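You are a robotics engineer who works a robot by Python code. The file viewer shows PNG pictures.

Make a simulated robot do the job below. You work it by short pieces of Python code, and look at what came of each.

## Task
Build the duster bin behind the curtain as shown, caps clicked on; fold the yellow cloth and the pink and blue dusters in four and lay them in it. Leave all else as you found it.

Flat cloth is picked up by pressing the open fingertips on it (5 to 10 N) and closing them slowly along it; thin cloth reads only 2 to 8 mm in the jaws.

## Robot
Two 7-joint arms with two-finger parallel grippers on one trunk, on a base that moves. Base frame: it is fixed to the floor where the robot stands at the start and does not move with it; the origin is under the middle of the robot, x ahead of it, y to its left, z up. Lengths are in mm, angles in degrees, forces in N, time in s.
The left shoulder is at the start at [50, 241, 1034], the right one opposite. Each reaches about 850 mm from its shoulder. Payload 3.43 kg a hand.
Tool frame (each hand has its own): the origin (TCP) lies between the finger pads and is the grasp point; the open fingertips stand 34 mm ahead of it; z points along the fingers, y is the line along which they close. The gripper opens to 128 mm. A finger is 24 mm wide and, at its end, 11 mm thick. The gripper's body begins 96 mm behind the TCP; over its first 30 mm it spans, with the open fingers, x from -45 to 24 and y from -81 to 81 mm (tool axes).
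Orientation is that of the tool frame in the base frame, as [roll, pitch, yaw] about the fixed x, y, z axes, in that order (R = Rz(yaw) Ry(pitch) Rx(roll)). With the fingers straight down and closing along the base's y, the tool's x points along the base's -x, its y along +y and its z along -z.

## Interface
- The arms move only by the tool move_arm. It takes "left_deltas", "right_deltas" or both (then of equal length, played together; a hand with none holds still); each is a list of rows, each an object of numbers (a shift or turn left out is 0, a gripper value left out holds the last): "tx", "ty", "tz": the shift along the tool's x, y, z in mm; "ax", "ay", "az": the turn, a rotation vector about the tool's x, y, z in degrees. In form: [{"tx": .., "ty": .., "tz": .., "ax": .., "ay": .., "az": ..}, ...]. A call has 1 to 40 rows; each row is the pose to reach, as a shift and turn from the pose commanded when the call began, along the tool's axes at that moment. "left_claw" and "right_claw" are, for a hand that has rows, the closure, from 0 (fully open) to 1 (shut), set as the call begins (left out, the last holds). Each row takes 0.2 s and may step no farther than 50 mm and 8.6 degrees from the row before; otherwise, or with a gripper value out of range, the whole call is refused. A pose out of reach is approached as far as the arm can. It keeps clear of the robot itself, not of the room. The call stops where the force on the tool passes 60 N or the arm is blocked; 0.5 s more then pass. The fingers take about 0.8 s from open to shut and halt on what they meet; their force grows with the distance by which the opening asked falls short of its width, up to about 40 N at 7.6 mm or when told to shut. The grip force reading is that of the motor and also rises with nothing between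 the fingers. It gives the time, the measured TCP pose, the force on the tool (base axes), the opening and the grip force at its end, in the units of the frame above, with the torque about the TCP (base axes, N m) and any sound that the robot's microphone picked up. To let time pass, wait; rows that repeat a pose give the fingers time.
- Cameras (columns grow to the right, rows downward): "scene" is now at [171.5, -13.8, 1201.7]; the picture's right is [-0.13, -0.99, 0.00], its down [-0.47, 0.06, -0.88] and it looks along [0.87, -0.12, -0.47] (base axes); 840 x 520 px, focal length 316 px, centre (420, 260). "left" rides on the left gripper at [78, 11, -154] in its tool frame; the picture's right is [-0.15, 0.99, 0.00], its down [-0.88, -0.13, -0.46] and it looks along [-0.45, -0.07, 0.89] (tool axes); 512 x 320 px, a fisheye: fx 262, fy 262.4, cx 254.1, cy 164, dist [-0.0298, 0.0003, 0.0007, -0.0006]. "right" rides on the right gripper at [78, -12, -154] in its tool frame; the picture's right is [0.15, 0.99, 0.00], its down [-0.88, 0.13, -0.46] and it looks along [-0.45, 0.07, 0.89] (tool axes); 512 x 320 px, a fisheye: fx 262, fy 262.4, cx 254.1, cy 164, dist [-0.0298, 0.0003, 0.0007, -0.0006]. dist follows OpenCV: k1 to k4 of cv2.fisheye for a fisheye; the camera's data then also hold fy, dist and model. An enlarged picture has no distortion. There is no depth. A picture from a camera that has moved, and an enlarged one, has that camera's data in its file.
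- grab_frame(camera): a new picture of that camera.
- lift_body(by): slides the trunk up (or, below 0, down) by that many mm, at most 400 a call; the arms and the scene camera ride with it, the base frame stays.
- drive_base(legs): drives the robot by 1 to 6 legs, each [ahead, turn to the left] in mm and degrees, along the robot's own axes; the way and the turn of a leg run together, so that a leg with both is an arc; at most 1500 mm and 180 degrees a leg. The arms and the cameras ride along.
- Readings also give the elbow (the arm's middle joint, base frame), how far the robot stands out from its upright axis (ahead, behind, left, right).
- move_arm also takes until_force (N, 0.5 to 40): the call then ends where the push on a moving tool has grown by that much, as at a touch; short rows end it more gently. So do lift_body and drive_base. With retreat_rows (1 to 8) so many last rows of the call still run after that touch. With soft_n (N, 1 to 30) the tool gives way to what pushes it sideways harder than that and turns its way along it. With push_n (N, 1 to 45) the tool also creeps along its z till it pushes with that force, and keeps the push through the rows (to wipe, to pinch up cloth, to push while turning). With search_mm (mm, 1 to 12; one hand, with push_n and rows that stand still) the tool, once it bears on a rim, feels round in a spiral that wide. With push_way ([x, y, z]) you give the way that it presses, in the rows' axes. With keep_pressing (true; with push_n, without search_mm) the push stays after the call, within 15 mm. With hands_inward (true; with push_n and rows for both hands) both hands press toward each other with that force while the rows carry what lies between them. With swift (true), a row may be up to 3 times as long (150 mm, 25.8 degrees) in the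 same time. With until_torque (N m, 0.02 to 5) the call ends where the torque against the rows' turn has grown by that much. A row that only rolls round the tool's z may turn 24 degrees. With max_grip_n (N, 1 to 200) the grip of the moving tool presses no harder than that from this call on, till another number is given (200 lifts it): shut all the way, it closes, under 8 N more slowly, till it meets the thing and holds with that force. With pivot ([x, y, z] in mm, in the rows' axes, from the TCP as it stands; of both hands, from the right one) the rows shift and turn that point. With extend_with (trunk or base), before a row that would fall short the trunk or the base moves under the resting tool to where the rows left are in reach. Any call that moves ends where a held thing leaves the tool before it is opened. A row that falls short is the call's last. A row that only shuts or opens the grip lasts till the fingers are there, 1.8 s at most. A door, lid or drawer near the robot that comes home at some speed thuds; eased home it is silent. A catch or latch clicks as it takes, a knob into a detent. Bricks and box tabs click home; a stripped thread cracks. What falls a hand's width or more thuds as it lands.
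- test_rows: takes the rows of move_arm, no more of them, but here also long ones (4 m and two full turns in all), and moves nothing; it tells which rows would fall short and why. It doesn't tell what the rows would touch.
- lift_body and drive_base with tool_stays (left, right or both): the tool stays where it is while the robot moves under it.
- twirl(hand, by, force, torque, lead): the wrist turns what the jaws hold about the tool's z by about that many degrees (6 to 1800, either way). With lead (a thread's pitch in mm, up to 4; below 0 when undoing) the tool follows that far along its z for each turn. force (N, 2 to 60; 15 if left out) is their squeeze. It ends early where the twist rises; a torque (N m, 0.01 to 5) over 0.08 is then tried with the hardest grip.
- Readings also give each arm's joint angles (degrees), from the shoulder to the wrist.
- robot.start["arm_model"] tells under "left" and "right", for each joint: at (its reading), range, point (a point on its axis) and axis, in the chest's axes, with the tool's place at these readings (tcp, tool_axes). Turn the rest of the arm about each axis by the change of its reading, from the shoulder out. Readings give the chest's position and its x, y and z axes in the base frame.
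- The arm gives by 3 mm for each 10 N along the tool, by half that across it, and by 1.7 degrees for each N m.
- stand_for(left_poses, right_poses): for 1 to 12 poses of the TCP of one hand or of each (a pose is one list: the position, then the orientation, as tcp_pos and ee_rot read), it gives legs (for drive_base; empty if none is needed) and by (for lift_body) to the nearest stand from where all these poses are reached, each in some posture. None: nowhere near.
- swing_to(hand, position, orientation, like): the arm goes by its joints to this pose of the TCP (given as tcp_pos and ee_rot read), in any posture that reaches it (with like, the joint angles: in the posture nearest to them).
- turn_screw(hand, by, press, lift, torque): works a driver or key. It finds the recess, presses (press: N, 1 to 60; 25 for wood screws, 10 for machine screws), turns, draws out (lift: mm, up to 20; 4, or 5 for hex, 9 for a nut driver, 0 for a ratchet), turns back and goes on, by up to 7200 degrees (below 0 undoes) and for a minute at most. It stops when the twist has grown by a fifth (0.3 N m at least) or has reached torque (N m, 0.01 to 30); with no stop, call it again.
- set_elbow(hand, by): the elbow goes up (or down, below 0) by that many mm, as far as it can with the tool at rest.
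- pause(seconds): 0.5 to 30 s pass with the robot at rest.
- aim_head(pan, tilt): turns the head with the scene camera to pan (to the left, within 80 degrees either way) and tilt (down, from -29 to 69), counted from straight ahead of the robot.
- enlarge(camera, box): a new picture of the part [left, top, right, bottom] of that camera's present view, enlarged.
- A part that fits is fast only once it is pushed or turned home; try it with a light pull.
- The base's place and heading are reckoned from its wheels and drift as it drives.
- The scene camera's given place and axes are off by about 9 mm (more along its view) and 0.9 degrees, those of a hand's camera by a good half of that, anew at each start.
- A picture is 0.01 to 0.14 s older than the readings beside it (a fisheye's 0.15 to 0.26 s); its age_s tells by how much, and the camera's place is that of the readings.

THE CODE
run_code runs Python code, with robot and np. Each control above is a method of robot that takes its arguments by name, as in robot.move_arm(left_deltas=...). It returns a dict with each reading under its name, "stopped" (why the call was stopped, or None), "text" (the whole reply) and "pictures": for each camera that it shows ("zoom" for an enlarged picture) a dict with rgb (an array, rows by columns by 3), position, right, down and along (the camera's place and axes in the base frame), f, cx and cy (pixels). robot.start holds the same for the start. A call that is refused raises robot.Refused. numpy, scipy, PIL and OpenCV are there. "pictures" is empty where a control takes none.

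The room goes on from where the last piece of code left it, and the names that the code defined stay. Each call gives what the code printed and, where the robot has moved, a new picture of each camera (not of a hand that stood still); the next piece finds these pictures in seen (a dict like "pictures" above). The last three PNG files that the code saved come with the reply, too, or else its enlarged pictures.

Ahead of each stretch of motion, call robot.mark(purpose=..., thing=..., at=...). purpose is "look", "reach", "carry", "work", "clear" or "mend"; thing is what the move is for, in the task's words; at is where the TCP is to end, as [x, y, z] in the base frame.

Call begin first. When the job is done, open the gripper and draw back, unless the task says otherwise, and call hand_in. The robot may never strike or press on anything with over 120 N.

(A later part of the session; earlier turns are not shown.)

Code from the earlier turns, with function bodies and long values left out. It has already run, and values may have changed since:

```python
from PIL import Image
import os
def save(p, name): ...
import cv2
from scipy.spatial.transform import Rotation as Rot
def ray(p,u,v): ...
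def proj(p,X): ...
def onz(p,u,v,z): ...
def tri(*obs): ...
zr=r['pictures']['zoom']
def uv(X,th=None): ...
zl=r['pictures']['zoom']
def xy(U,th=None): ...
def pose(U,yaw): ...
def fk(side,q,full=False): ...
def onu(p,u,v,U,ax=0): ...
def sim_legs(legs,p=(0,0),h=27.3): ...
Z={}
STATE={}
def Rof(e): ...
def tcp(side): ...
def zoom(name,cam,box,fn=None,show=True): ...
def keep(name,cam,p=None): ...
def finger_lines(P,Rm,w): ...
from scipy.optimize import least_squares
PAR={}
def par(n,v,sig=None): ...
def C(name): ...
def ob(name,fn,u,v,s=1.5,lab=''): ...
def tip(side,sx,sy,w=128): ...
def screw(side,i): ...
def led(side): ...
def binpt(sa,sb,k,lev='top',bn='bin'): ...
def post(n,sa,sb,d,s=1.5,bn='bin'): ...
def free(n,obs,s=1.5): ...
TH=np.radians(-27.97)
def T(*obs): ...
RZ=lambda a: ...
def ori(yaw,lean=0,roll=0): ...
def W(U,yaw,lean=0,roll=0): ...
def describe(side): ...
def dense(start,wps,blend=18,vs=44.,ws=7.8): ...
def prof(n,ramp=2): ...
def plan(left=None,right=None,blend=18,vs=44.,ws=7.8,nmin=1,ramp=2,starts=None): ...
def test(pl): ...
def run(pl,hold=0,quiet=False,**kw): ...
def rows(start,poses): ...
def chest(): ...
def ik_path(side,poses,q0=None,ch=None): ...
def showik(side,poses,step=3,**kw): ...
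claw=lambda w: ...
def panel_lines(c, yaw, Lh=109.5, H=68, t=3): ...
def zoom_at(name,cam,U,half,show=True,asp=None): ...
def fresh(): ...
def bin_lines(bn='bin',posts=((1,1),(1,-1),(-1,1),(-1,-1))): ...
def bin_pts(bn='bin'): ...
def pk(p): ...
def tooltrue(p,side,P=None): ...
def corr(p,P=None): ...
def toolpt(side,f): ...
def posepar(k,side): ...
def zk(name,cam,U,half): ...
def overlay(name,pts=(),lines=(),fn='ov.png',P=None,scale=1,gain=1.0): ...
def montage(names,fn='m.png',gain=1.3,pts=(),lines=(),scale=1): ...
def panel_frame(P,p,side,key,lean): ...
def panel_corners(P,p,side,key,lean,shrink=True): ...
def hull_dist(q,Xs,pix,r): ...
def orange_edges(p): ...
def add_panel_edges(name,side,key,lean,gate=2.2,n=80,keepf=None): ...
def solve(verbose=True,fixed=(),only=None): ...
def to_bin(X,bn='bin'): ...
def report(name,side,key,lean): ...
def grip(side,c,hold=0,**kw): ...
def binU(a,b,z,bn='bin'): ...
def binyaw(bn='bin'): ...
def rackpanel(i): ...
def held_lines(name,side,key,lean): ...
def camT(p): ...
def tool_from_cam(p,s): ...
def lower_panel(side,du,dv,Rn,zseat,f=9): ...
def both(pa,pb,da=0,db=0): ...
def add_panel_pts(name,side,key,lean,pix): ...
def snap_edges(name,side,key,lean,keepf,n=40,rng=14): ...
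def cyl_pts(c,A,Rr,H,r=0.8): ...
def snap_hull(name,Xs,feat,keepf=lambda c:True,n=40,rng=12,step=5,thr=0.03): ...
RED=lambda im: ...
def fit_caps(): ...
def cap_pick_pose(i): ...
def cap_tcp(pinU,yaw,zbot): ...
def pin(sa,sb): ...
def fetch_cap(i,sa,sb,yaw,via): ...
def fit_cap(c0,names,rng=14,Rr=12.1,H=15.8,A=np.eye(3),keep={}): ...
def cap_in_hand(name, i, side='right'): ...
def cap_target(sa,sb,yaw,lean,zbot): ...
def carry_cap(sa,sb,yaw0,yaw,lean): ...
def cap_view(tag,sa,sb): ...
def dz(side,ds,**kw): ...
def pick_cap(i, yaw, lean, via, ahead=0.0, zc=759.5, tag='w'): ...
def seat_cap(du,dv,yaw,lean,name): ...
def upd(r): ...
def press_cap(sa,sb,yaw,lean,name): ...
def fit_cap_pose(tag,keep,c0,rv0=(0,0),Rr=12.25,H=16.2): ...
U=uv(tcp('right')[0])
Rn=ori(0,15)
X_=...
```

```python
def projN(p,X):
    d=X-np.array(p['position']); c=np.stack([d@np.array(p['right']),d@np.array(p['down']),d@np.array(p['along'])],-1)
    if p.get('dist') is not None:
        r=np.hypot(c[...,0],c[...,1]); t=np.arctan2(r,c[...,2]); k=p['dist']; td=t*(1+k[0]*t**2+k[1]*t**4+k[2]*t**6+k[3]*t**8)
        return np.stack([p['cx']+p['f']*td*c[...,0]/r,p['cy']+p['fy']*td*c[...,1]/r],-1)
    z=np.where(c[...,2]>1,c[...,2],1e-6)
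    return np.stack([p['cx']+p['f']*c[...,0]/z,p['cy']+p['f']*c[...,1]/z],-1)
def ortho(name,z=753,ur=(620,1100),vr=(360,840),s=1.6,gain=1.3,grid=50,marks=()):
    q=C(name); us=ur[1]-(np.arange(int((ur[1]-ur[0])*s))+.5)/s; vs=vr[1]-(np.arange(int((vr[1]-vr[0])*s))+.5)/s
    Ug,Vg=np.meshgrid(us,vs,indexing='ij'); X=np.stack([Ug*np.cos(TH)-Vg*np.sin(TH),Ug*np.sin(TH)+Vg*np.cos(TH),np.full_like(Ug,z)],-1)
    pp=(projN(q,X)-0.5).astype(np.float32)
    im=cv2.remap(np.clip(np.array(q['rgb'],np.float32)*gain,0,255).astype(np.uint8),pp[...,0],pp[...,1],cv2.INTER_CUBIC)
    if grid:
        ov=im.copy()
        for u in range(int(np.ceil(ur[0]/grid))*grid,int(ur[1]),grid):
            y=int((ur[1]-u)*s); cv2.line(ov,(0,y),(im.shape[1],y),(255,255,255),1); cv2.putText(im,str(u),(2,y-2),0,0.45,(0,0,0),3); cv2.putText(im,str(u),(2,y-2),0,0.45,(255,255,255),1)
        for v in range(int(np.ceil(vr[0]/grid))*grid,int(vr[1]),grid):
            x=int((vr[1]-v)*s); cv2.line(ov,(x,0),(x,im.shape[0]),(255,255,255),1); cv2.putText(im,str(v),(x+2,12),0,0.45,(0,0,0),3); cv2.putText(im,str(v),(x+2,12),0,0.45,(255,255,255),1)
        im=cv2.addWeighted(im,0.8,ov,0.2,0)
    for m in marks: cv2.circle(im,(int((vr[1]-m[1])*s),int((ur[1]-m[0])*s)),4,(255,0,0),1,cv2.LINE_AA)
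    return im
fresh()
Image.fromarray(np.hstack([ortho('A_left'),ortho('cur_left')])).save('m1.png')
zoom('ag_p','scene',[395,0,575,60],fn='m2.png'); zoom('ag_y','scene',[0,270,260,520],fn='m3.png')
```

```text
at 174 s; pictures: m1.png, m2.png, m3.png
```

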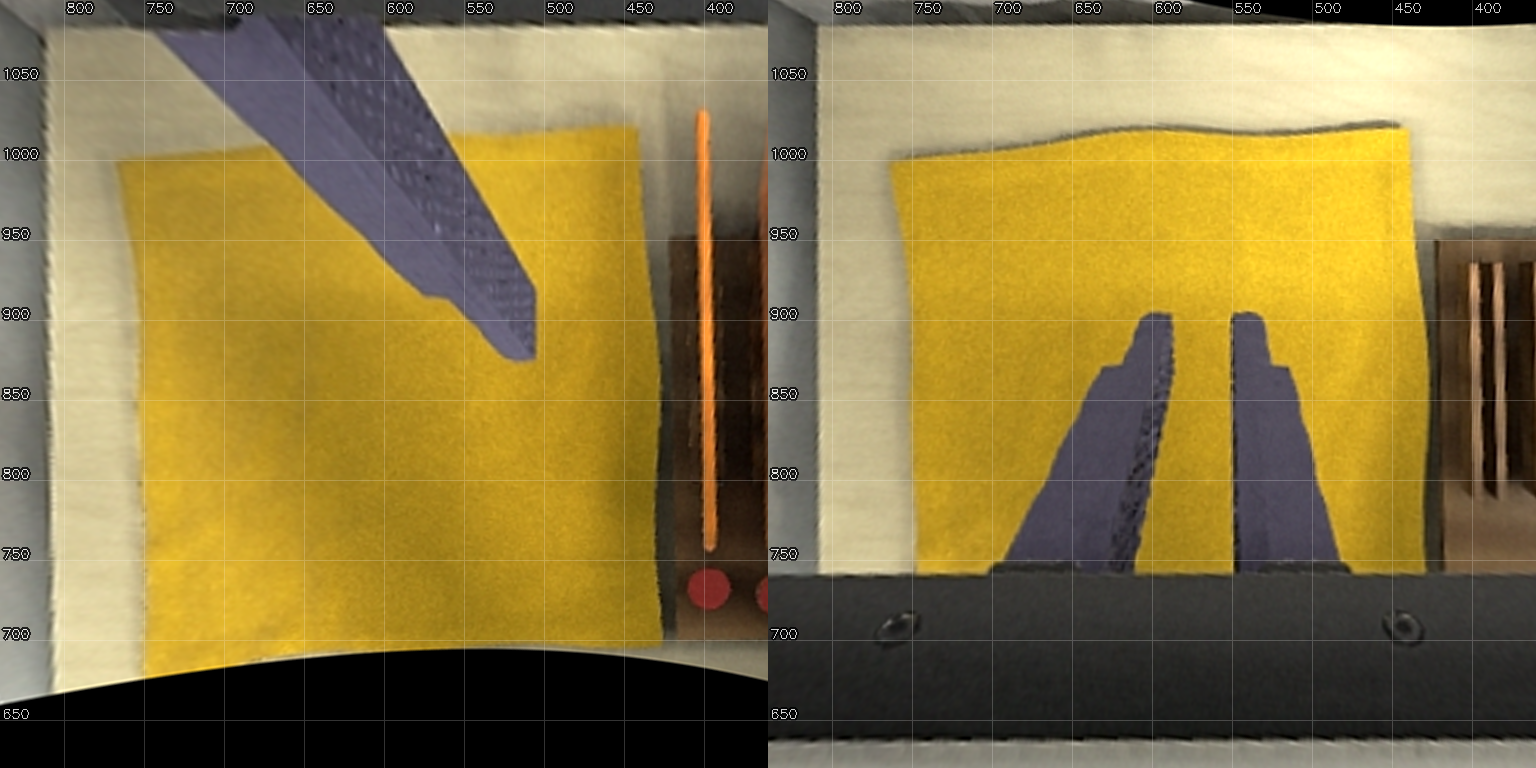

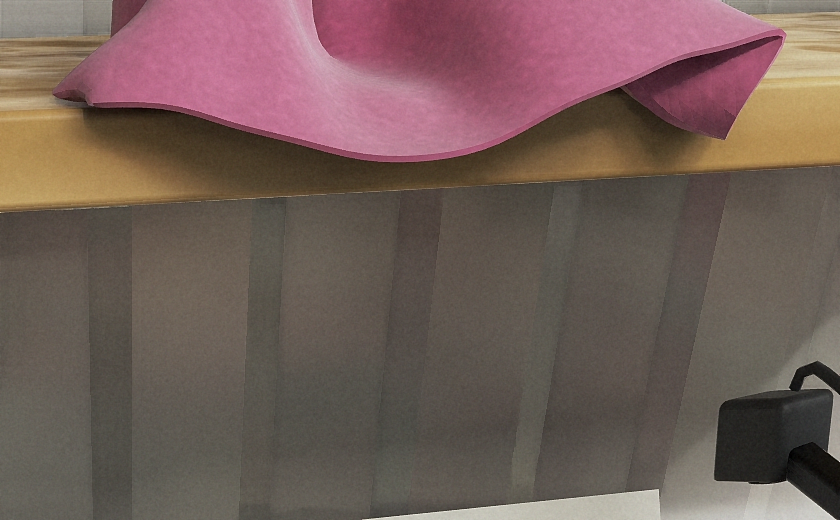

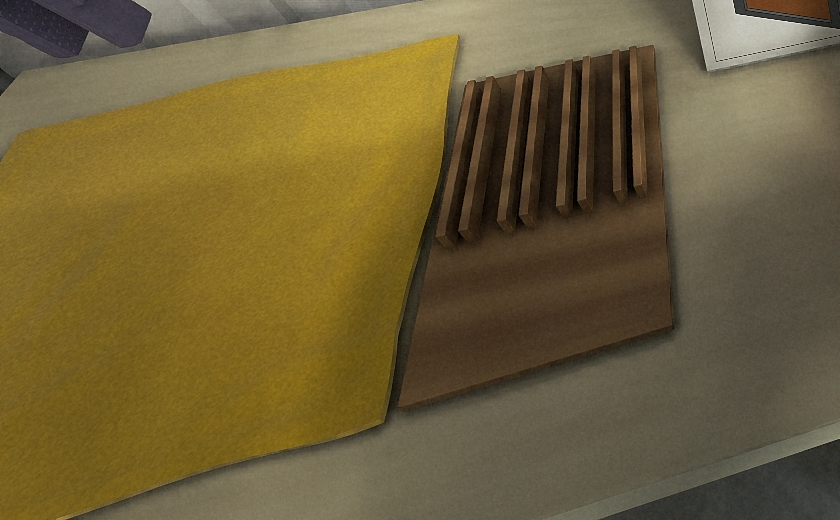

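```python
import glob
fs=sorted(glob.glob('*.png')); print(os.getcwd(),len(fs)); print([f for f in fs if 'right' in f][:80])
f=[f for f in fs if 'right' in f and f[0].isdigit()]
if f: print(Image.open(f[-1]).info)
```

```text
/workdir/runs/start0 44
['right.png']
at 174 s; pictures: none, as the robot has not moved
```

```python
robot.mark(purpose='clear', thing='back right cap', at=list(xy([740,60,920])))
r=run(plan(right=[W([885,-150,905],0,15),W([810,-80,920],30,12),W([740,60,920],85,5)],blend=12),right_claw=claw(55))
fresh(); p=zoom('ah_r','right',[0,0,230,230],show=False); montage(['ah_r'],'m1.png',scale=2,gain=1.2)
Image.fromarray(zr['rgb']).resize((1024,1024),Image.LANCZOS).save('m2.png')
zk('ah_s','scene',[770,-35,810],150); montage(['ah_s'],'m3.png',scale=1.5)
```

```text
t 177.4 n 14 stopped: None ["right joints allow a turn about the tool's z of: [210.0, -160.0]"]
   right uv=[741.3  61.4 910.8] yaw=84.6 lean=4.7 roll=0.4 F=[ 0.5 -1.2  0.9] M=[0.23, 0.14, -0.01] w=55.4 g=0.0 elbow=[ 641.1 -239.3 1108. ] q=[106.9, 41.4, -88.2, 115.4, -71.6, 91.6, -10.3]
at 177 s; pictures: scene, right, m1.png, m2.png, m3.png
```

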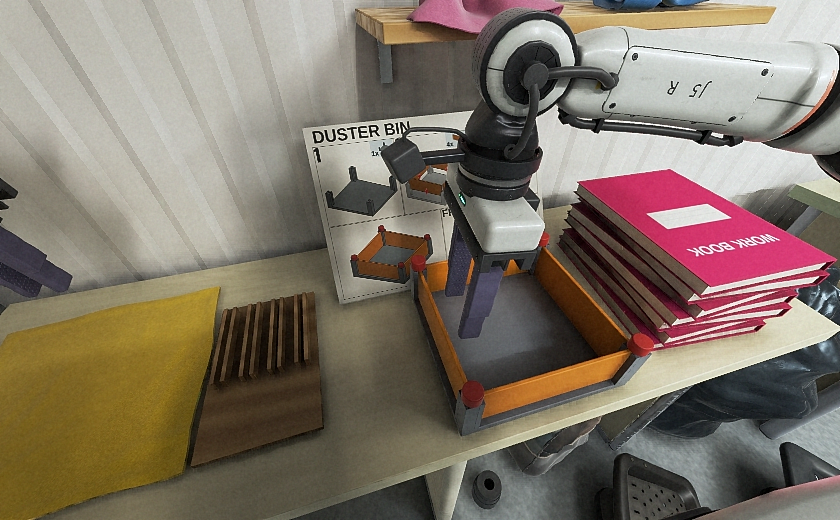

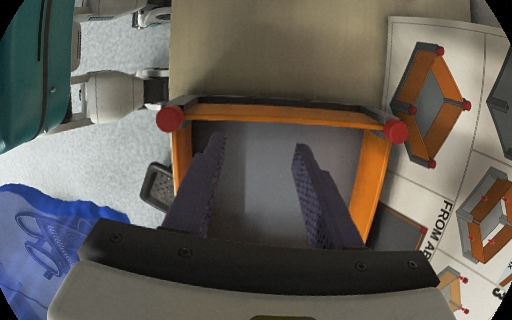

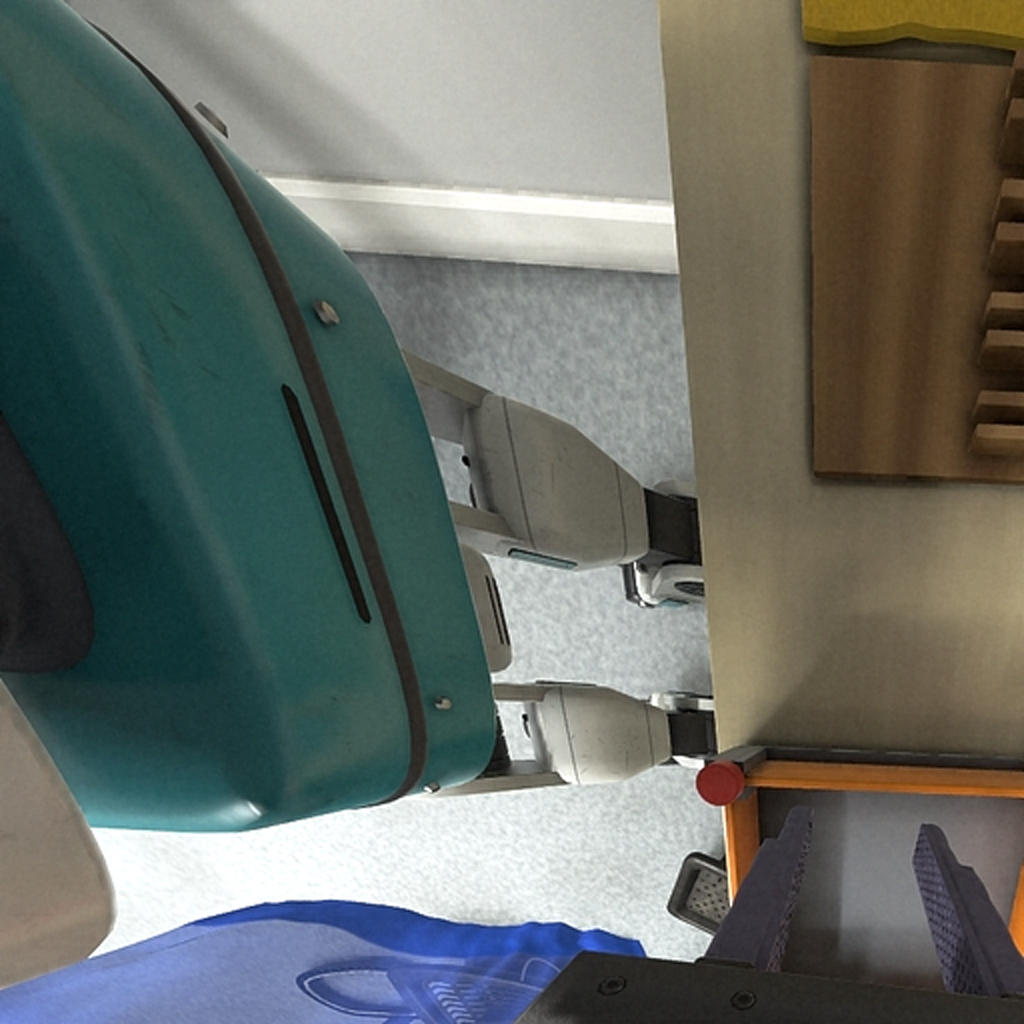

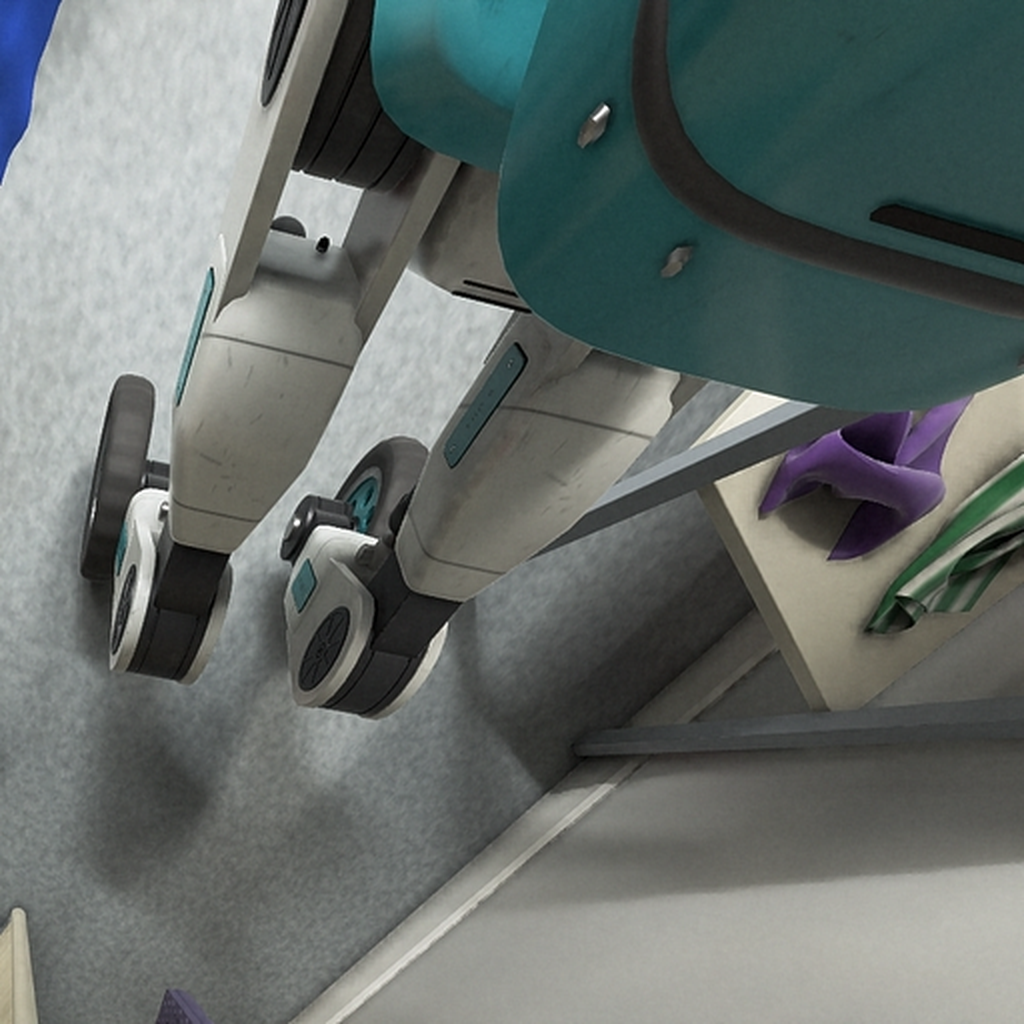

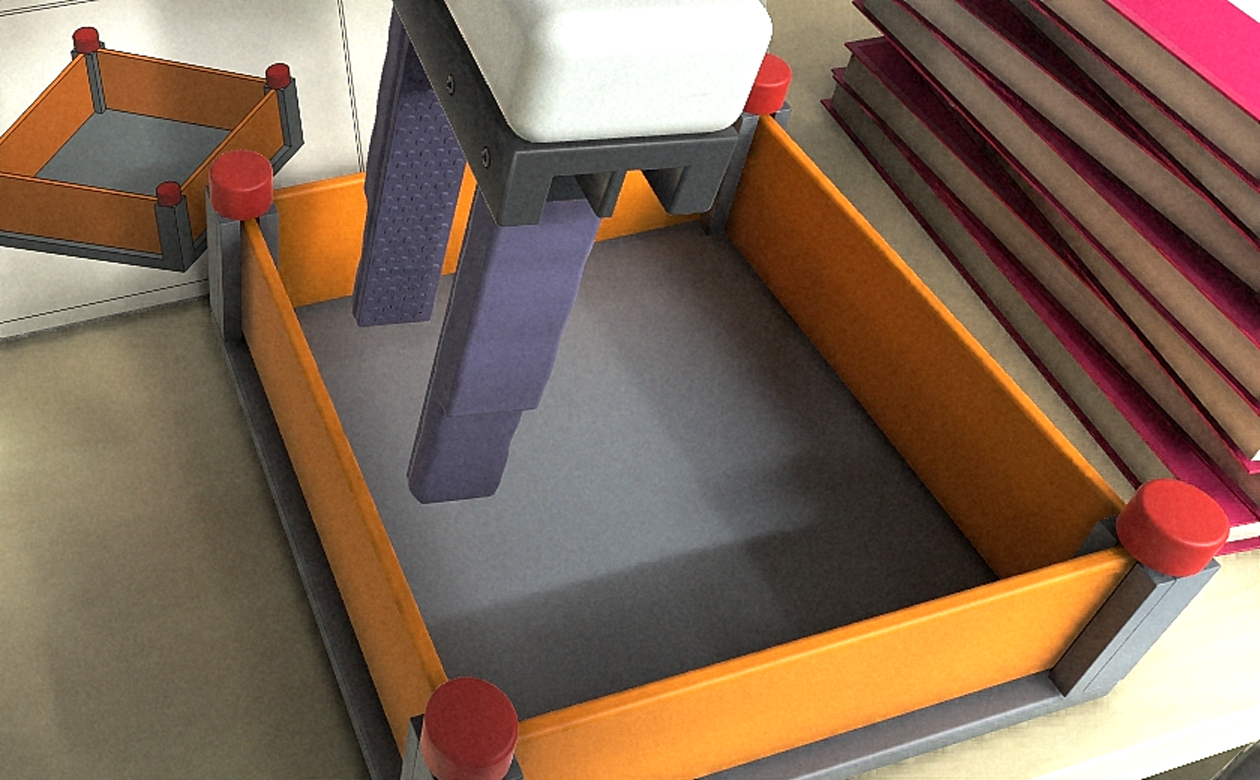

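```python
def to_robot(p,c,Rc):
    q=dict(p); q['position']=Rc.T@(np.array(p['position'])-c*[1,1,0])
    for k in('right','down','along'): q[k]=Rc.T@np.array(p[k])
    return q
qa=to_robot(C('ah_r'),*chest()); Z['zr']=dict(zr,cam='right'); qb=C('zr')
for n,a,b in [('screw front',(443,703),(678,260)),('screw side',(432,788),(595,125)),('slot end',(367,621),(873,217)),('R thigh upper seam',(575,782),(203,337)),('R thigh lower seam',(655,765),(172,505)),('L thigh seam',(528,545),(505,408)),('pelvis slot',(503,643),(455,293)),('R knee dark',(672,755),(175,545)),('teal bottom corner',(492,755),(510,290))]:
    X,e=tri((qa,a[0]/2,a[1]/2),(qb,b[0]/2,b[1]/2)); print(n,X,e)
Z['zl']=dict(zl,cam='left'); print('knee front',tri((C('zl'),300,212),(qb,190/2,684/2)),tri((C('zl'),368,200),(qb,112/2,668/2)), tri((C('zl'),300,212),(qb,112/2,668/2)),tri((C('zl'),368,200),(qb,190/2,684/2)))
for (sa,sb) in [(-1,-1),(-1,1),(1,1)]:
    pU=pin(sa,sb); zk('ah_c','scene',pU,70); x=np.array([847.]); 
    for it in range(2):
        pix=snap_hull('ah_c',cyl_pts(xy([pU[0],pU[1],x[0]]),np.eye(3),12.25,16.2,0),RED,rng=7,step=3,thr=0.015)
        s=least_squares(lambda x: hull_dist(C('ah_c'),cyl_pts(xy([pU[0],pU[1],x[0]]),np.eye(3),12.25,16.2),pix,0.8)/0.15,x,loss='cauchy'); x=s.x
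    print(sa,sb,'cap top',x.round(2),np.median(np.abs(s.fun)).round(2))
```

```text
screw front [138.8 -77.8 834.2] [0.5, 0.5]
screw side [ 118.  -127.8  834.9] [0.6, 0.6]
slot end [139.5 -41.4 859.5] [1.3, 1.3]
R thigh upper seam [  12.3 -189.6  547. ] [3.3, 3.3]
R thigh lower seam [  83.3 -172.7  477.7] [0.4, 0.4]
L thigh seam [  8.6  69.4 542.8] [4.5, 4.5]
pelvis slot [ -4.5 -32.  594.5] [2.7, 2.7]
R knee dark [ 105.7 -158.3  466.1] [0.5, 0.5]
teal bottom corner [ 128.2 -112.5  797.7] [1.5, 1.5]
knee front (array([ 226.9, -115.6,  497.3]), [3.7, 3.7]) (array([ 155., -151.,  161.]), [0.5, 0.5]) (array([ 198.9, -182.5,  369.9]), [2.2, 2.2]) (array([198.3, -75.6, 360.3]), [2.0, 2.0])
-1 -1 cap top [847.1] 1.4
-1 1 cap top [846.] 0.61
1 1 cap top [846.2] 0.85
at 177 s; pictures: 354_zoom.png, 355_zoom.png, 356_zoom.png
```

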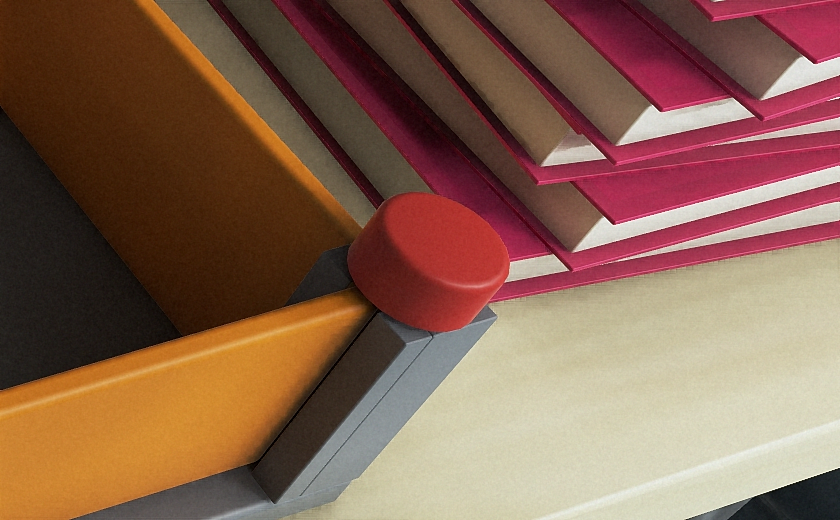

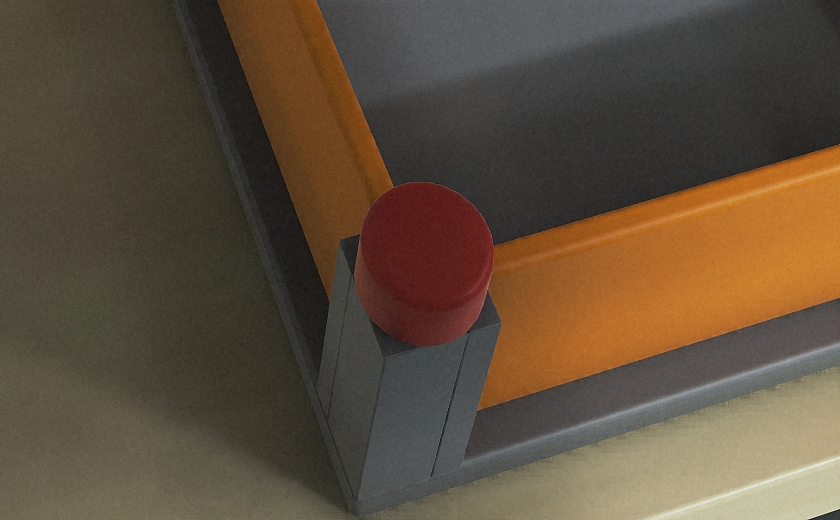

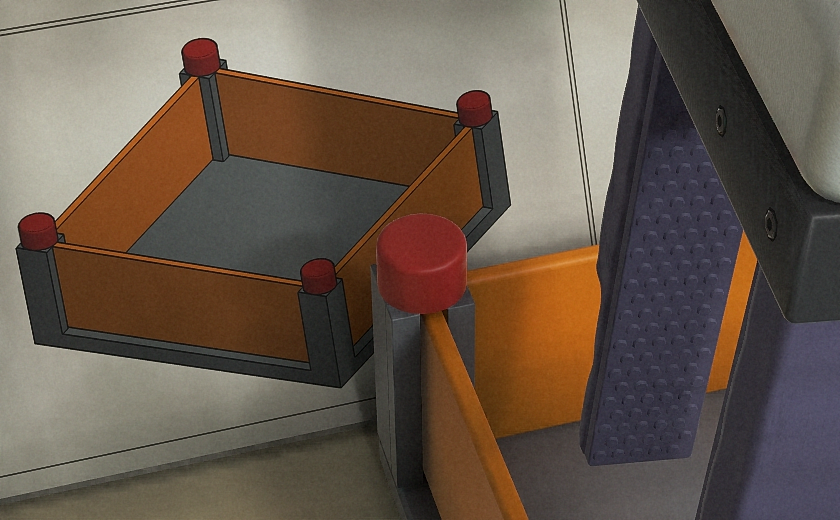

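```python
def chest_at(u,v,h,z): return (xy([u,v,z]),RZ(h+np.degrees(TH)))
def rob():
    x,y,h=STATE['robot x, y, heading']; U=uv([x,y,0]); return U[0],U[1],h-np.degrees(TH)
print(rob(), sim_legs([[20,35],[97,16]],rob()[:2],rob()[2]))
def elbow_worst(side,pose,ch):
    c,Rc=ch; s=uv(c+Rc@[50,241 if side=='left' else -241,0]); w=uv(pose[0]-pose[1][:,2]*236); d=w-s; D=np.linalg.norm(d)
    a=(D*D+310.7**2-300.6**2)/(2*D); r=np.sqrt(max(310.7**2-a*a,0)); m=s+d*a/D
    return round(D),round(m[1]+r*np.sqrt(1-(d[1]/D)**2))
ch=chest_at(453,267,50,1186)
Lp=[W([735,696,1090],50,15),W([747,591,850],3,0),W([747,591,786],3,0),W([747,591,970],3,0),W([747,680,960],3,0),W([747,530,800],3,0,20)]
Rp=[W([796,477,1061],135,5),W([947,601,850],3,0),W([947,601,786],3,0),W([947,601,970],3,0),W([947,690,960],3,0),W([947,540,800],3,0,20),W([847,600,786],93,0)]
print([elbow_worst('left',p,ch) for p in Lp]); print([elbow_worst('right',p,ch)[0] for p in Rp])
for s,Ps,q0 in[('left',Lp,[131,30,-115,95,-70,75,60]),('right',Rp,STATE['right_joint angles'])]:
    pl=plan(**{s:Ps[1:]},starts={s:Ps[0]},blend=0); showik(s,pl[s],4,q0=q0,ch=ch)
print(uv(ori(0,0,20)[:,2]))
```

```text
(np.float64(362.01056232411065), np.float64(196.31747952177156), np.float64(-0.9299999999999997)) (array([452.7, 266.7]), np.float64(50.07))
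[(458, 742), (476, 712), (493, 701), (466, 717), (498, 732), (480, 644)]
[360, 538, 554, 529, 607, 449, 510]
0 tcp [ 736.  690. 1077.] q [ 125.   17. -114.   91.  -69.   73.   64.] elb [ 405.  700. 1353.] wr [ 697.  647. 1306.] err 0.0
4 tcp [743. 630. 938.] q [ 110.   10. -117.   92.  -75.   64.   46.] elb [ 459.  709. 1282.] wr [ 724.  616. 1173.] err 0.0
8 tcp [747. 591. 796.] q [  92.    1. -123.   81.  -81.   58.   30.] elb [ 510.  690. 1188.] wr [ 747.  591. 1032.] err 0.0
12 tcp [747. 592. 970.] q [ 110.    7. -111.   88.  -69.   73.   28.] elb [ 476.  696. 1286.] wr [ 747.  592. 1206.] err 0.0
16 tcp [747. 620. 896.] q [ 105.    3. -119.   87.  -79.   68.   32.] elb [ 496.  691. 1256.] wr [ 749.  587. 1130.] err 0.0
20 tcp [747. 530. 800.] q [  96.  -19. -128.   84.  -92.   67.   57.] elb [ 573.  608. 1205.] wr [ 751.  449. 1022.] err 0.0
0 tcp [ 799.  479. 1057.] q [107.  41. -89. 115. -73.  91.  -8.] elb [ 967.  209. 1257.] wr [ 813.  465. 1292.] err 0.0
4 tcp [ 831.  506. 1012.] q [103.  40. -95. 109. -79.  86.  15.] elb [ 968.  219. 1242.] wr [ 840.  491. 1247.] err 0.0
8 tcp [866. 535. 963.] q [ 99.  37. -99. 100. -84.  82.  39.] elb [ 965.  238. 1224.] wr [ 869.  522. 1198.] err 0.0
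12 tcp [901. 564. 914.] q [  94.   32. -103.   88.  -86.   78.   62.] elb [ 958.  265. 1202.] wr [ 901.  556. 1150.] err 0.0
16 tcp [936. 592. 865.] q [  89.   25. -104.   70.  -86.   75.   83.] elb [ 942.  299. 1174.] wr [ 936.  591. 1101.] err 0.0
20 tcp [947. 601. 843.] q [  86.   22. -105.   64.  -86.   74.   88.] elb [ 934.  312. 1161.] wr [ 947.  601. 1079.] err 0.0
24 tcp [947. 647. 965.] q [  96.   13. -100.   50.  -80.   87.   83.] elb [ 906.  350. 1213.] wr [ 947.  647. 1201.] err 0.0
28 tcp [947. 601. 865.] q [  87.   33. -102.   78.  -90.   64.   93.] elb [ 960.  261. 1169.] wr [ 950.  552. 1096.] err 0.0
32 tcp [931. 550. 798.] q [  80.   43. -106.   90.  -98.   50.   82.] elb [ 972.  205. 1140.] wr [ 943.  481. 1023.] err 0.0
36 tcp [897. 570. 793.] q [  81.   33. -107.   84.  -93.   57.   53.] elb [ 959.  255. 1139.] wr [ 916.  530. 1025.] err 0.0
40 tcp [864. 590. 788.] q [  82.   23. -108.   77.  -91.   64.   28.] elb [ 934.  307. 1138.] wr [ 874.  578. 1024.] err 0.0
43 tcp [847. 600. 786.] q [  82.   17. -109.   74.  -92.   67.   16.] elb [ 917.  332. 1138.] wr [ 847.  600. 1022.] err 0.0
[ 0.   0.3 -0.9]
at 177 s; pictures: none, as the robot has not moved
```

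```python
robot.mark(purpose='reach', thing='yellow cloth', at=list(xy([747,591,786])))
r=run(plan(left=[W([873,255,945],-25,10)]),left_claw=claw(55))
r=upd(robot.lift_body(by=150)); print(r['stopped'],STATE['chest position'])
r=upd(robot.drive_base(legs=[[20,35],[97,16]])); print(r['stopped'],rob())
r=upd(robot.aim_head(pan=-12,tilt=52))
print(describe('left')); print(describe('right')); print(STATE['stands out'])
fresh()
```

```text
t 179.7 n 9 stopped: None ["left joints allow a turn about the tool's z of: [210.0, -150.0]"]
   left uv=[873.2 254.4 945.7] yaw=-24.9 lean=9.9 roll=0.2 F=[-1.7  0.1 -1.1] M=[-0.01, -0.33, 0.15] w=55.4 g=0.0 elbow=[ 671.6  522.  1193. ] q=[123.0, 20.2, -110.4, 86.3, -64.6, 77.3, 36.0]
None [413.2, 2.9, 1185.9]
stopped in leg 1: the robot was blocked (the scanner: something stands in the base's way); the commanded pose is now the measured one (np.float64(377.0132839925331), np.float64(201.11418073613203), np.float64(24.07))
left uv=[ 813.7  467.1 1095. ] yaw=0.1 lean=9.9 roll=0.1 F=[ 0.5 -1.1  0.5] M=[0.22, 0.12, 0.14] w=55.4 g=0.1 elbow=[ 517.5  624.7 1343. ] q=[123.4, 20.3, -110.8, 86.5, -64.3, 77.0, 35.9]
right uv=[ 776.1  235.4 1060.8] yaw=110.0 lean=4.8 roll=0.4 F=[-0.5 -0.4  0.8] M=[0.14, -0.23, -0.04] w=55.4 g=0.1 elbow=[ 812.1  -79.4 1259. ] q=[107.3, 41.6, -88.7, 115.5, -71.4, 91.2, -10.9]
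[570.0, 280.0, 400.0, 490.0]
at 189 s; pictures: scene, right, left
```

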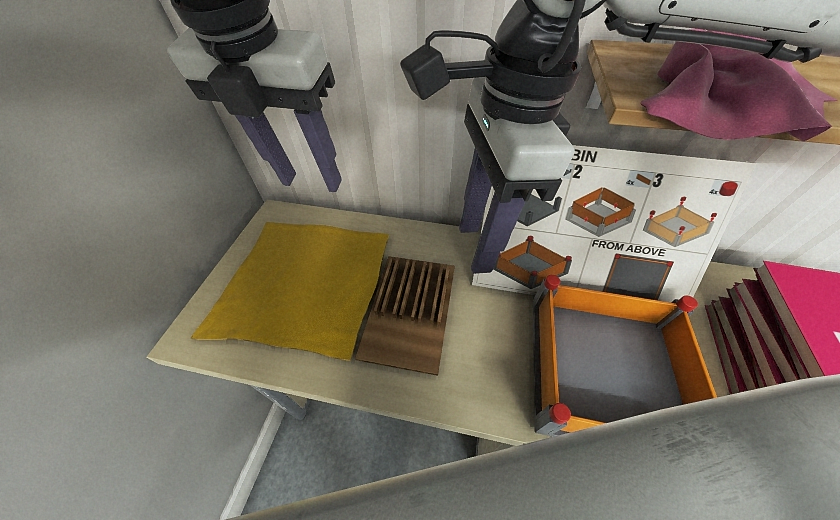

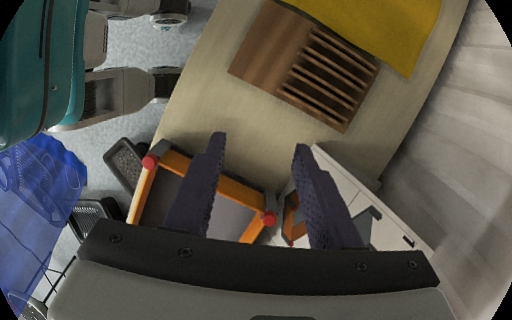

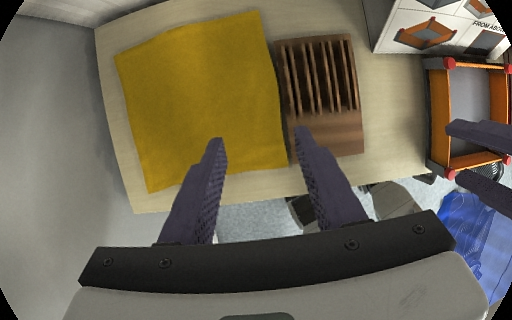

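```python
keep('ai_scene','scene'); keep('ai_left','left'); keep('ai_right','right')
zoom('ai_pink','scene',[620,25,840,160],fn='m1.png')
print(sim_legs([[-40,15],[0,28],[158,-15]],rob()[:2],rob()[2]))
robot.mark(purpose='reach', thing='yellow cloth', at=list(xy([747,591,786])))
r=upd(robot.drive_base(legs=[[-40,15]],tool_stays='both')); print(r['stopped'],rob())
if not r['stopped']:
    r=upd(robot.drive_base(legs=[[0,28],[158,-15]])); print(r['stopped'],rob())
print(describe('left')); print(describe('right')); print(STATE['stands out'])
fresh()
```

```text
(array([422.8, 316.1]), np.float64(52.06999999999999))
None (np.float64(338.8922290674259), np.float64(179.5117463502356), np.float64(39.57))
None (np.float64(423.09745893607175), np.float64(313.90251710019635), np.float64(53.17))
left uv=[ 806.5  706.6 1095.2] yaw=14.1 lean=9.8 roll=0.3 F=[ 1.2 -1.2 -2.1] M=[0.17, 0.21, 0.02] w=55.4 g=0.1 elbow=[ 468.   690.1 1308. ] q=[114.4, -6.2, -105.1, 51.8, -63.3, 82.6, 16.4]
right uv=[ 825.9  473.2 1060.8] yaw=124.0 lean=4.9 roll=0.4 F=[ 1.2 -0.6  1.3] M=[0.14, 0.06, 0.05] w=55.4 g=0.1 elbow=[ 947.9  183.  1238. ] q=[107.5, 60.0, -88.2, 120.8, -72.5, 95.2, -8.4]
[600.0, 280.0, 300.0, 560.0]
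at 195 s; pictures: scene, right, left, m1.png
```

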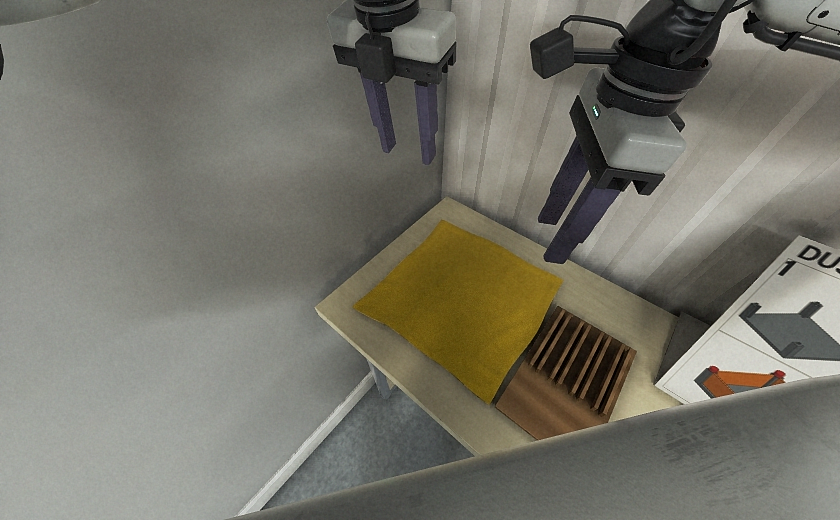

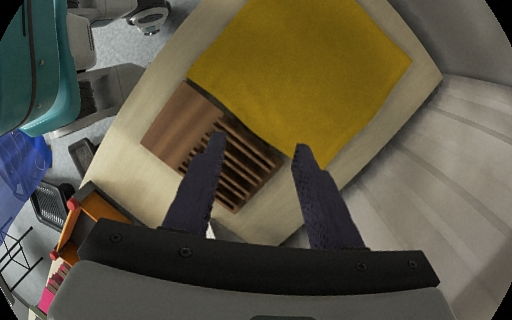

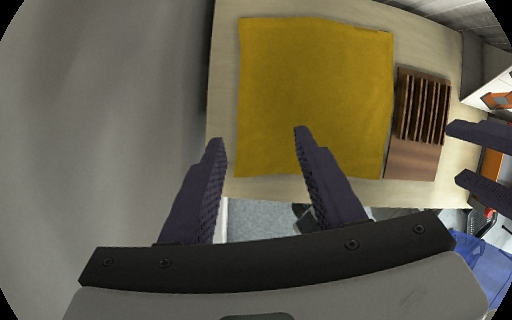

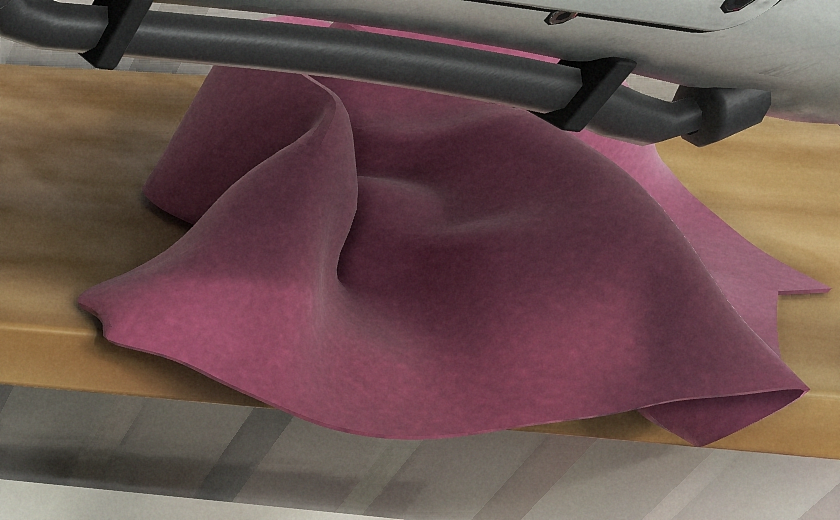

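```python
zoom('aj_s','scene',[310,190,660,440],show=False); zoom('aj_l','left',[200,0,470,220],show=False)
Image.fromarray(np.hstack([ortho('aj_s',vr=(240,840),s=1.4),ortho('aj_l',vr=(240,840),s=1.4)])).save('m1.png')
Image.fromarray(np.hstack([ortho('A_left',vr=(240,840),s=1.4),ortho('cur_right',vr=(240,840),s=1.4)])).save('m2.png')
```

```text
at 195 s; pictures: m1.png, m2.png
```

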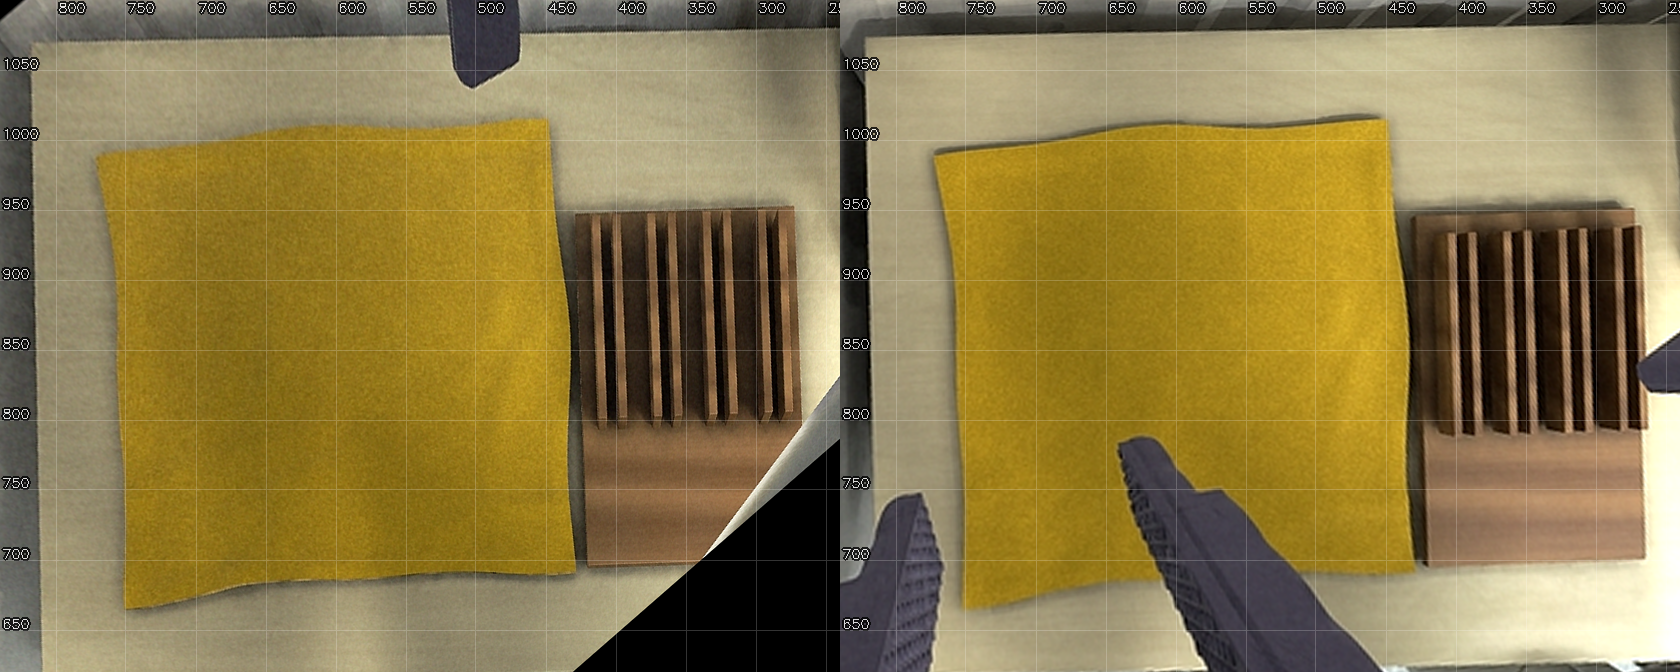

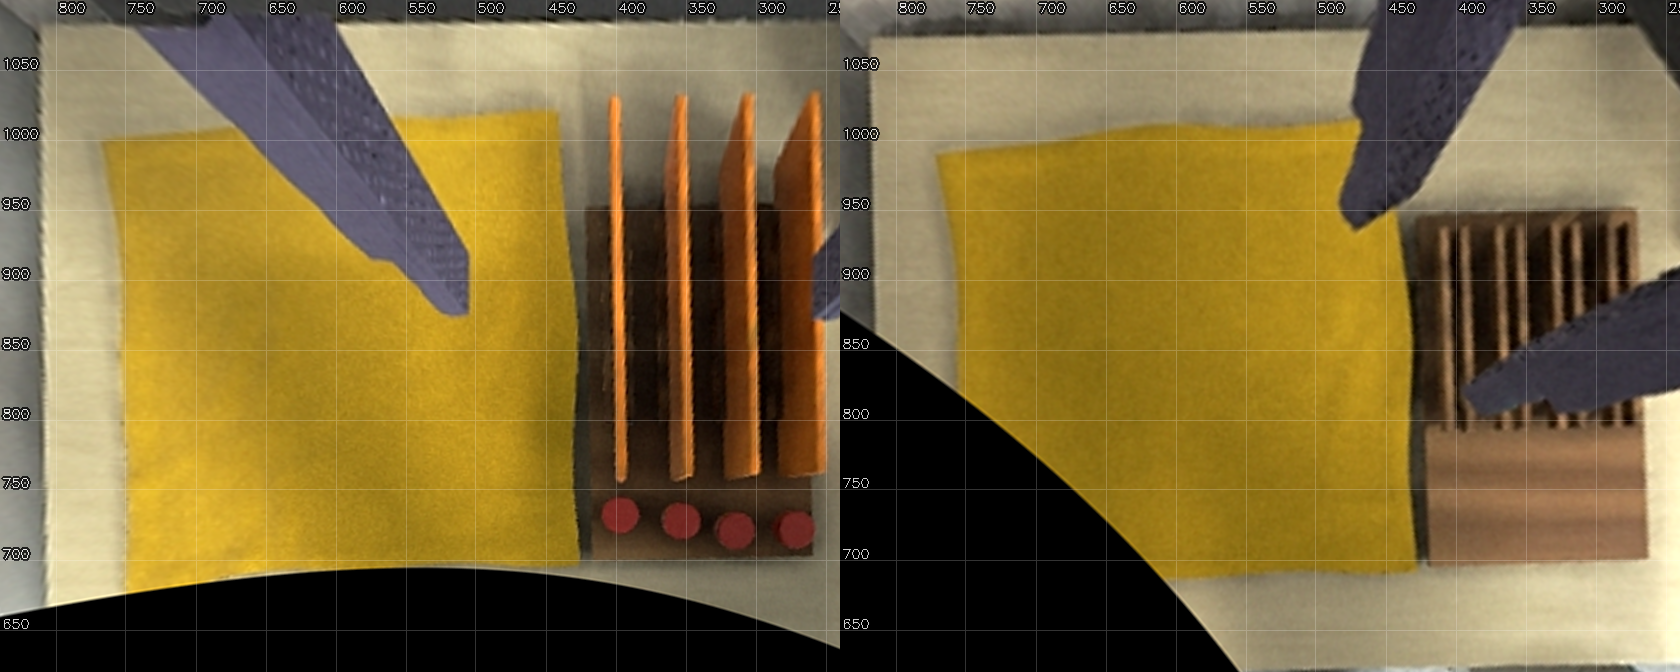

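```python
PL_,PR_=[740,592],[940,605]; YW=3.4
pa=plan(left=[W([755,640,940],6,5),W([*PL_,850],YW,0),W([*PL_,803],YW,0)],blend=12)
pb=plan(right=[W([900,530,960],60,2),W([*PR_,870],YW,0),W([*PR_,803],YW,0)],blend=12)
pl=both(pa,pb); test(pl)
showik('left',pl['left'],4); showik('right',pl['right'],4)
def cam_pos(pose,side): return pose[0]+pose[1]@[78,11 if side=='left' else -12,-154]
def hand_pts(pose,side):
    L=[[0,y,-z] for y in(-55,0,55) for z in(110,)]+[[0,0,-z] for z in(160,200,236)]+[[78,0,-154],[-30,0,-125],[0,0,0],[0,0,-50]]
    r=[32,32,32,50,50,62,32,25,40,45]
    return np.array([pose[0]+pose[1]@np.array(l,float) for l in L]),np.array(r)
def hand_gap(pl):
    g=[]
    for a,b in zip(pl['left'],pl['right']):
        A,ra=hand_pts(a,'left'); B,rb=hand_pts(b,'right'); g.append(round((np.linalg.norm(A[:,None]-B,axis=2)-ra[:,None]-rb).min()))
    return g
print(hand_gap(pl))
```

```text
19 rows: every row is in reach
0 tcp [ 803.  701. 1083.] q [ 114.   -5. -106.   55.  -64.   81.   18.] elb [ 465.  694. 1306.] wr [ 765.  691. 1316.] err 0.0
4 tcp [759. 645. 952.] q [ 107.   -2. -112.   77.  -70.   68.   27.] elb [ 458.  719. 1268.] wr [ 737.  642. 1187.] err 0.0
8 tcp [740. 592. 817.] q [  94.  -10. -121.   74.  -77.   61.   31.] elb [ 496.  695. 1195.] wr [ 740.  592. 1053.] err 0.0
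12 tcp [740. 592. 803.] q [  92.  -11. -122.   73.  -77.   60.   30.] elb [ 498.  693. 1186.] wr [ 740.  592. 1039.] err 0.0
16 tcp [740. 592. 803.] q [  92.  -11. -122.   73.  -77.   60.   30.] elb [ 498.  693. 1186.] wr [ 740.  592. 1039.] err 0.0
18 tcp [740. 592. 803.] q [  92.  -11. -122.   73.  -77.   60.   30.] elb [ 498.  693. 1186.] wr [ 740.  592. 1039.] err 0.0
0 tcp [ 829.  476. 1057.] q [107.  60. -89. 120. -73.  95.  -6.] elb [ 948.  184. 1237.] wr [ 841.  460. 1292.] err 0.0
4 tcp [ 862.  501. 1012.] q [103.  58. -94. 115. -81.  90.  17.] elb [ 950.  199. 1226.] wr [ 865.  487. 1248.] err 0.0
8 tcp [897. 528. 964.] q [ 98.  53. -98. 105. -87.  86.  43.] elb [ 951.  225. 1213.] wr [ 893.  520. 1200.] err 0.0
12 tcp [920. 568. 915.] q [  93.   45. -101.   92.  -89.   81.   68.] elb [ 947.  269. 1195.] wr [ 917.  565. 1151.] err 0.0
16 tcp [940. 605. 847.] q [  85.   36. -102.   75.  -90.   75.   89.] elb [ 933.  315. 1161.] wr [ 940.  605. 1083.] err 0.0
18 tcp [940. 605. 803.] q [  81.   34. -103.   72.  -91.   70.   88.] elb [ 927.  322. 1140.] wr [ 940.  605. 1039.] err 0.0
[51, 40, 40, 48, 44, 53, 31, 18, 23, 28, 32, 29, 29, 32, 37, 43, 37, 37, 40]
at 195 s; pictures: scene
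```

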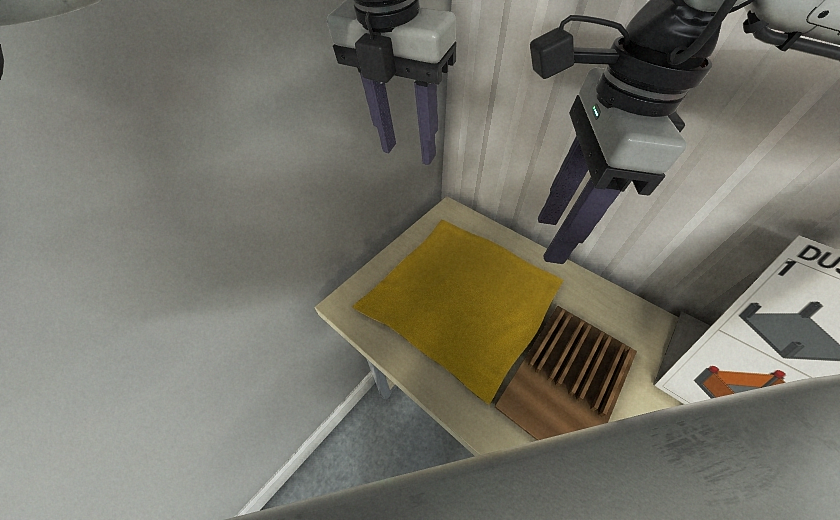

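```python
pl=plan(left=[W([745,630,940],6,5),W([*PL_,850],YW,0),W([*PL_,803],YW,0)],right=[W([915,530,960],55,2),W([*PR_,870],YW,0),W([*PR_,803],YW,0)],blend=12)
print(hand_gap(pl))
if min(hand_gap(pl))>15:
    r=run(pl,left_claw=claw(55),right_claw=claw(55))
    r=run(plan(left=[W([*PL_,783],YW,0)],right=[W([*PR_,783],YW,0)],vs=5,ramp=0),until_force=6)
    fresh(); zk('ak_s','scene',[840,600,770],110); montage(['ak_s'],'m1.png',scale=1.5)
```

```text
[52, 41, 31, 32, 43, 51, 44, 42, 48, 43, 30, 22, 23, 31, 34, 33, 36, 38, 40]
t 199.6 n 19 stopped: None ["left joints allow a turn about the tool's z of: [200.0, -140.0]", "right joints allow a turn about the tool's z of: [80.0, -260.0]", 'stops so far: 1']
   left uv=[740.  592.1 802.9] yaw=3.5 lean=0.2 roll=-0.0 F=[-0.7  0.4  0.8] M=[-0.19, -0.13, 0.27] w=55.4 g=0.0 elbow=[ 497.9  693.5 1187. ] q=[92.0, -10.8, -122.2, 73.4, -77.5, 59.5, 30.6]
   right uv=[940.1 604.9 802.2] yaw=3.4 lean=0.1 roll=-0.1 F=[0.4 0.2 2.9] M=[-0.01, -0.15, 0.14] w=55.4 g=0.1 elbow=[ 927.1  322.4 1138. ] q=[80.3, 34.4, -102.2, 71.6, -92.3, 70.9, 88.2]
t 201.1 n 4 stopped: stopped in row 4 (left hand): the force on the tool changed by as much as was asked; the commanded pose now lies on the row's line, as far along as the tool got ["left joints allow a turn about the tool's z of: [200.0, -140.0]", "right joints allow a turn about the tool's z of: [80.0, -260.0]", 'stops so far: 1', "stopped in row 4 (left hand): the force on the tool changed by as much as was asked; the commanded pose now lies on the row's line, as far along as the tool got"]
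   left uv=[740.1 592.5 788.7] yaw=3.6 lean=0.2 roll=-0.0 F=[-0.5  0.5  1.9] M=[-0.11, -0.05, -0.03] w=55.4 g=0.0 elbow=[ 497.9  693.5 1172. ] q=[89.7, -10.8, -121.9, 72.0, -79.6, 59.6, 30.6]
   right uv=[940.2 605.6 788.7] yaw=3.4 lean=0.1 roll=-0.1 F=[ 1.  -0.   1.1] M=[-0.04, 0.07, -0.06] w=55.4 g=0.0 elbow=[ 925.6  325.1 1130. ] q=[79.1, 33.7, -102.4, 70.2, -92.7, 69.8, 87.7]
at 201 s; pictures: scene, right, left, m1.png
```

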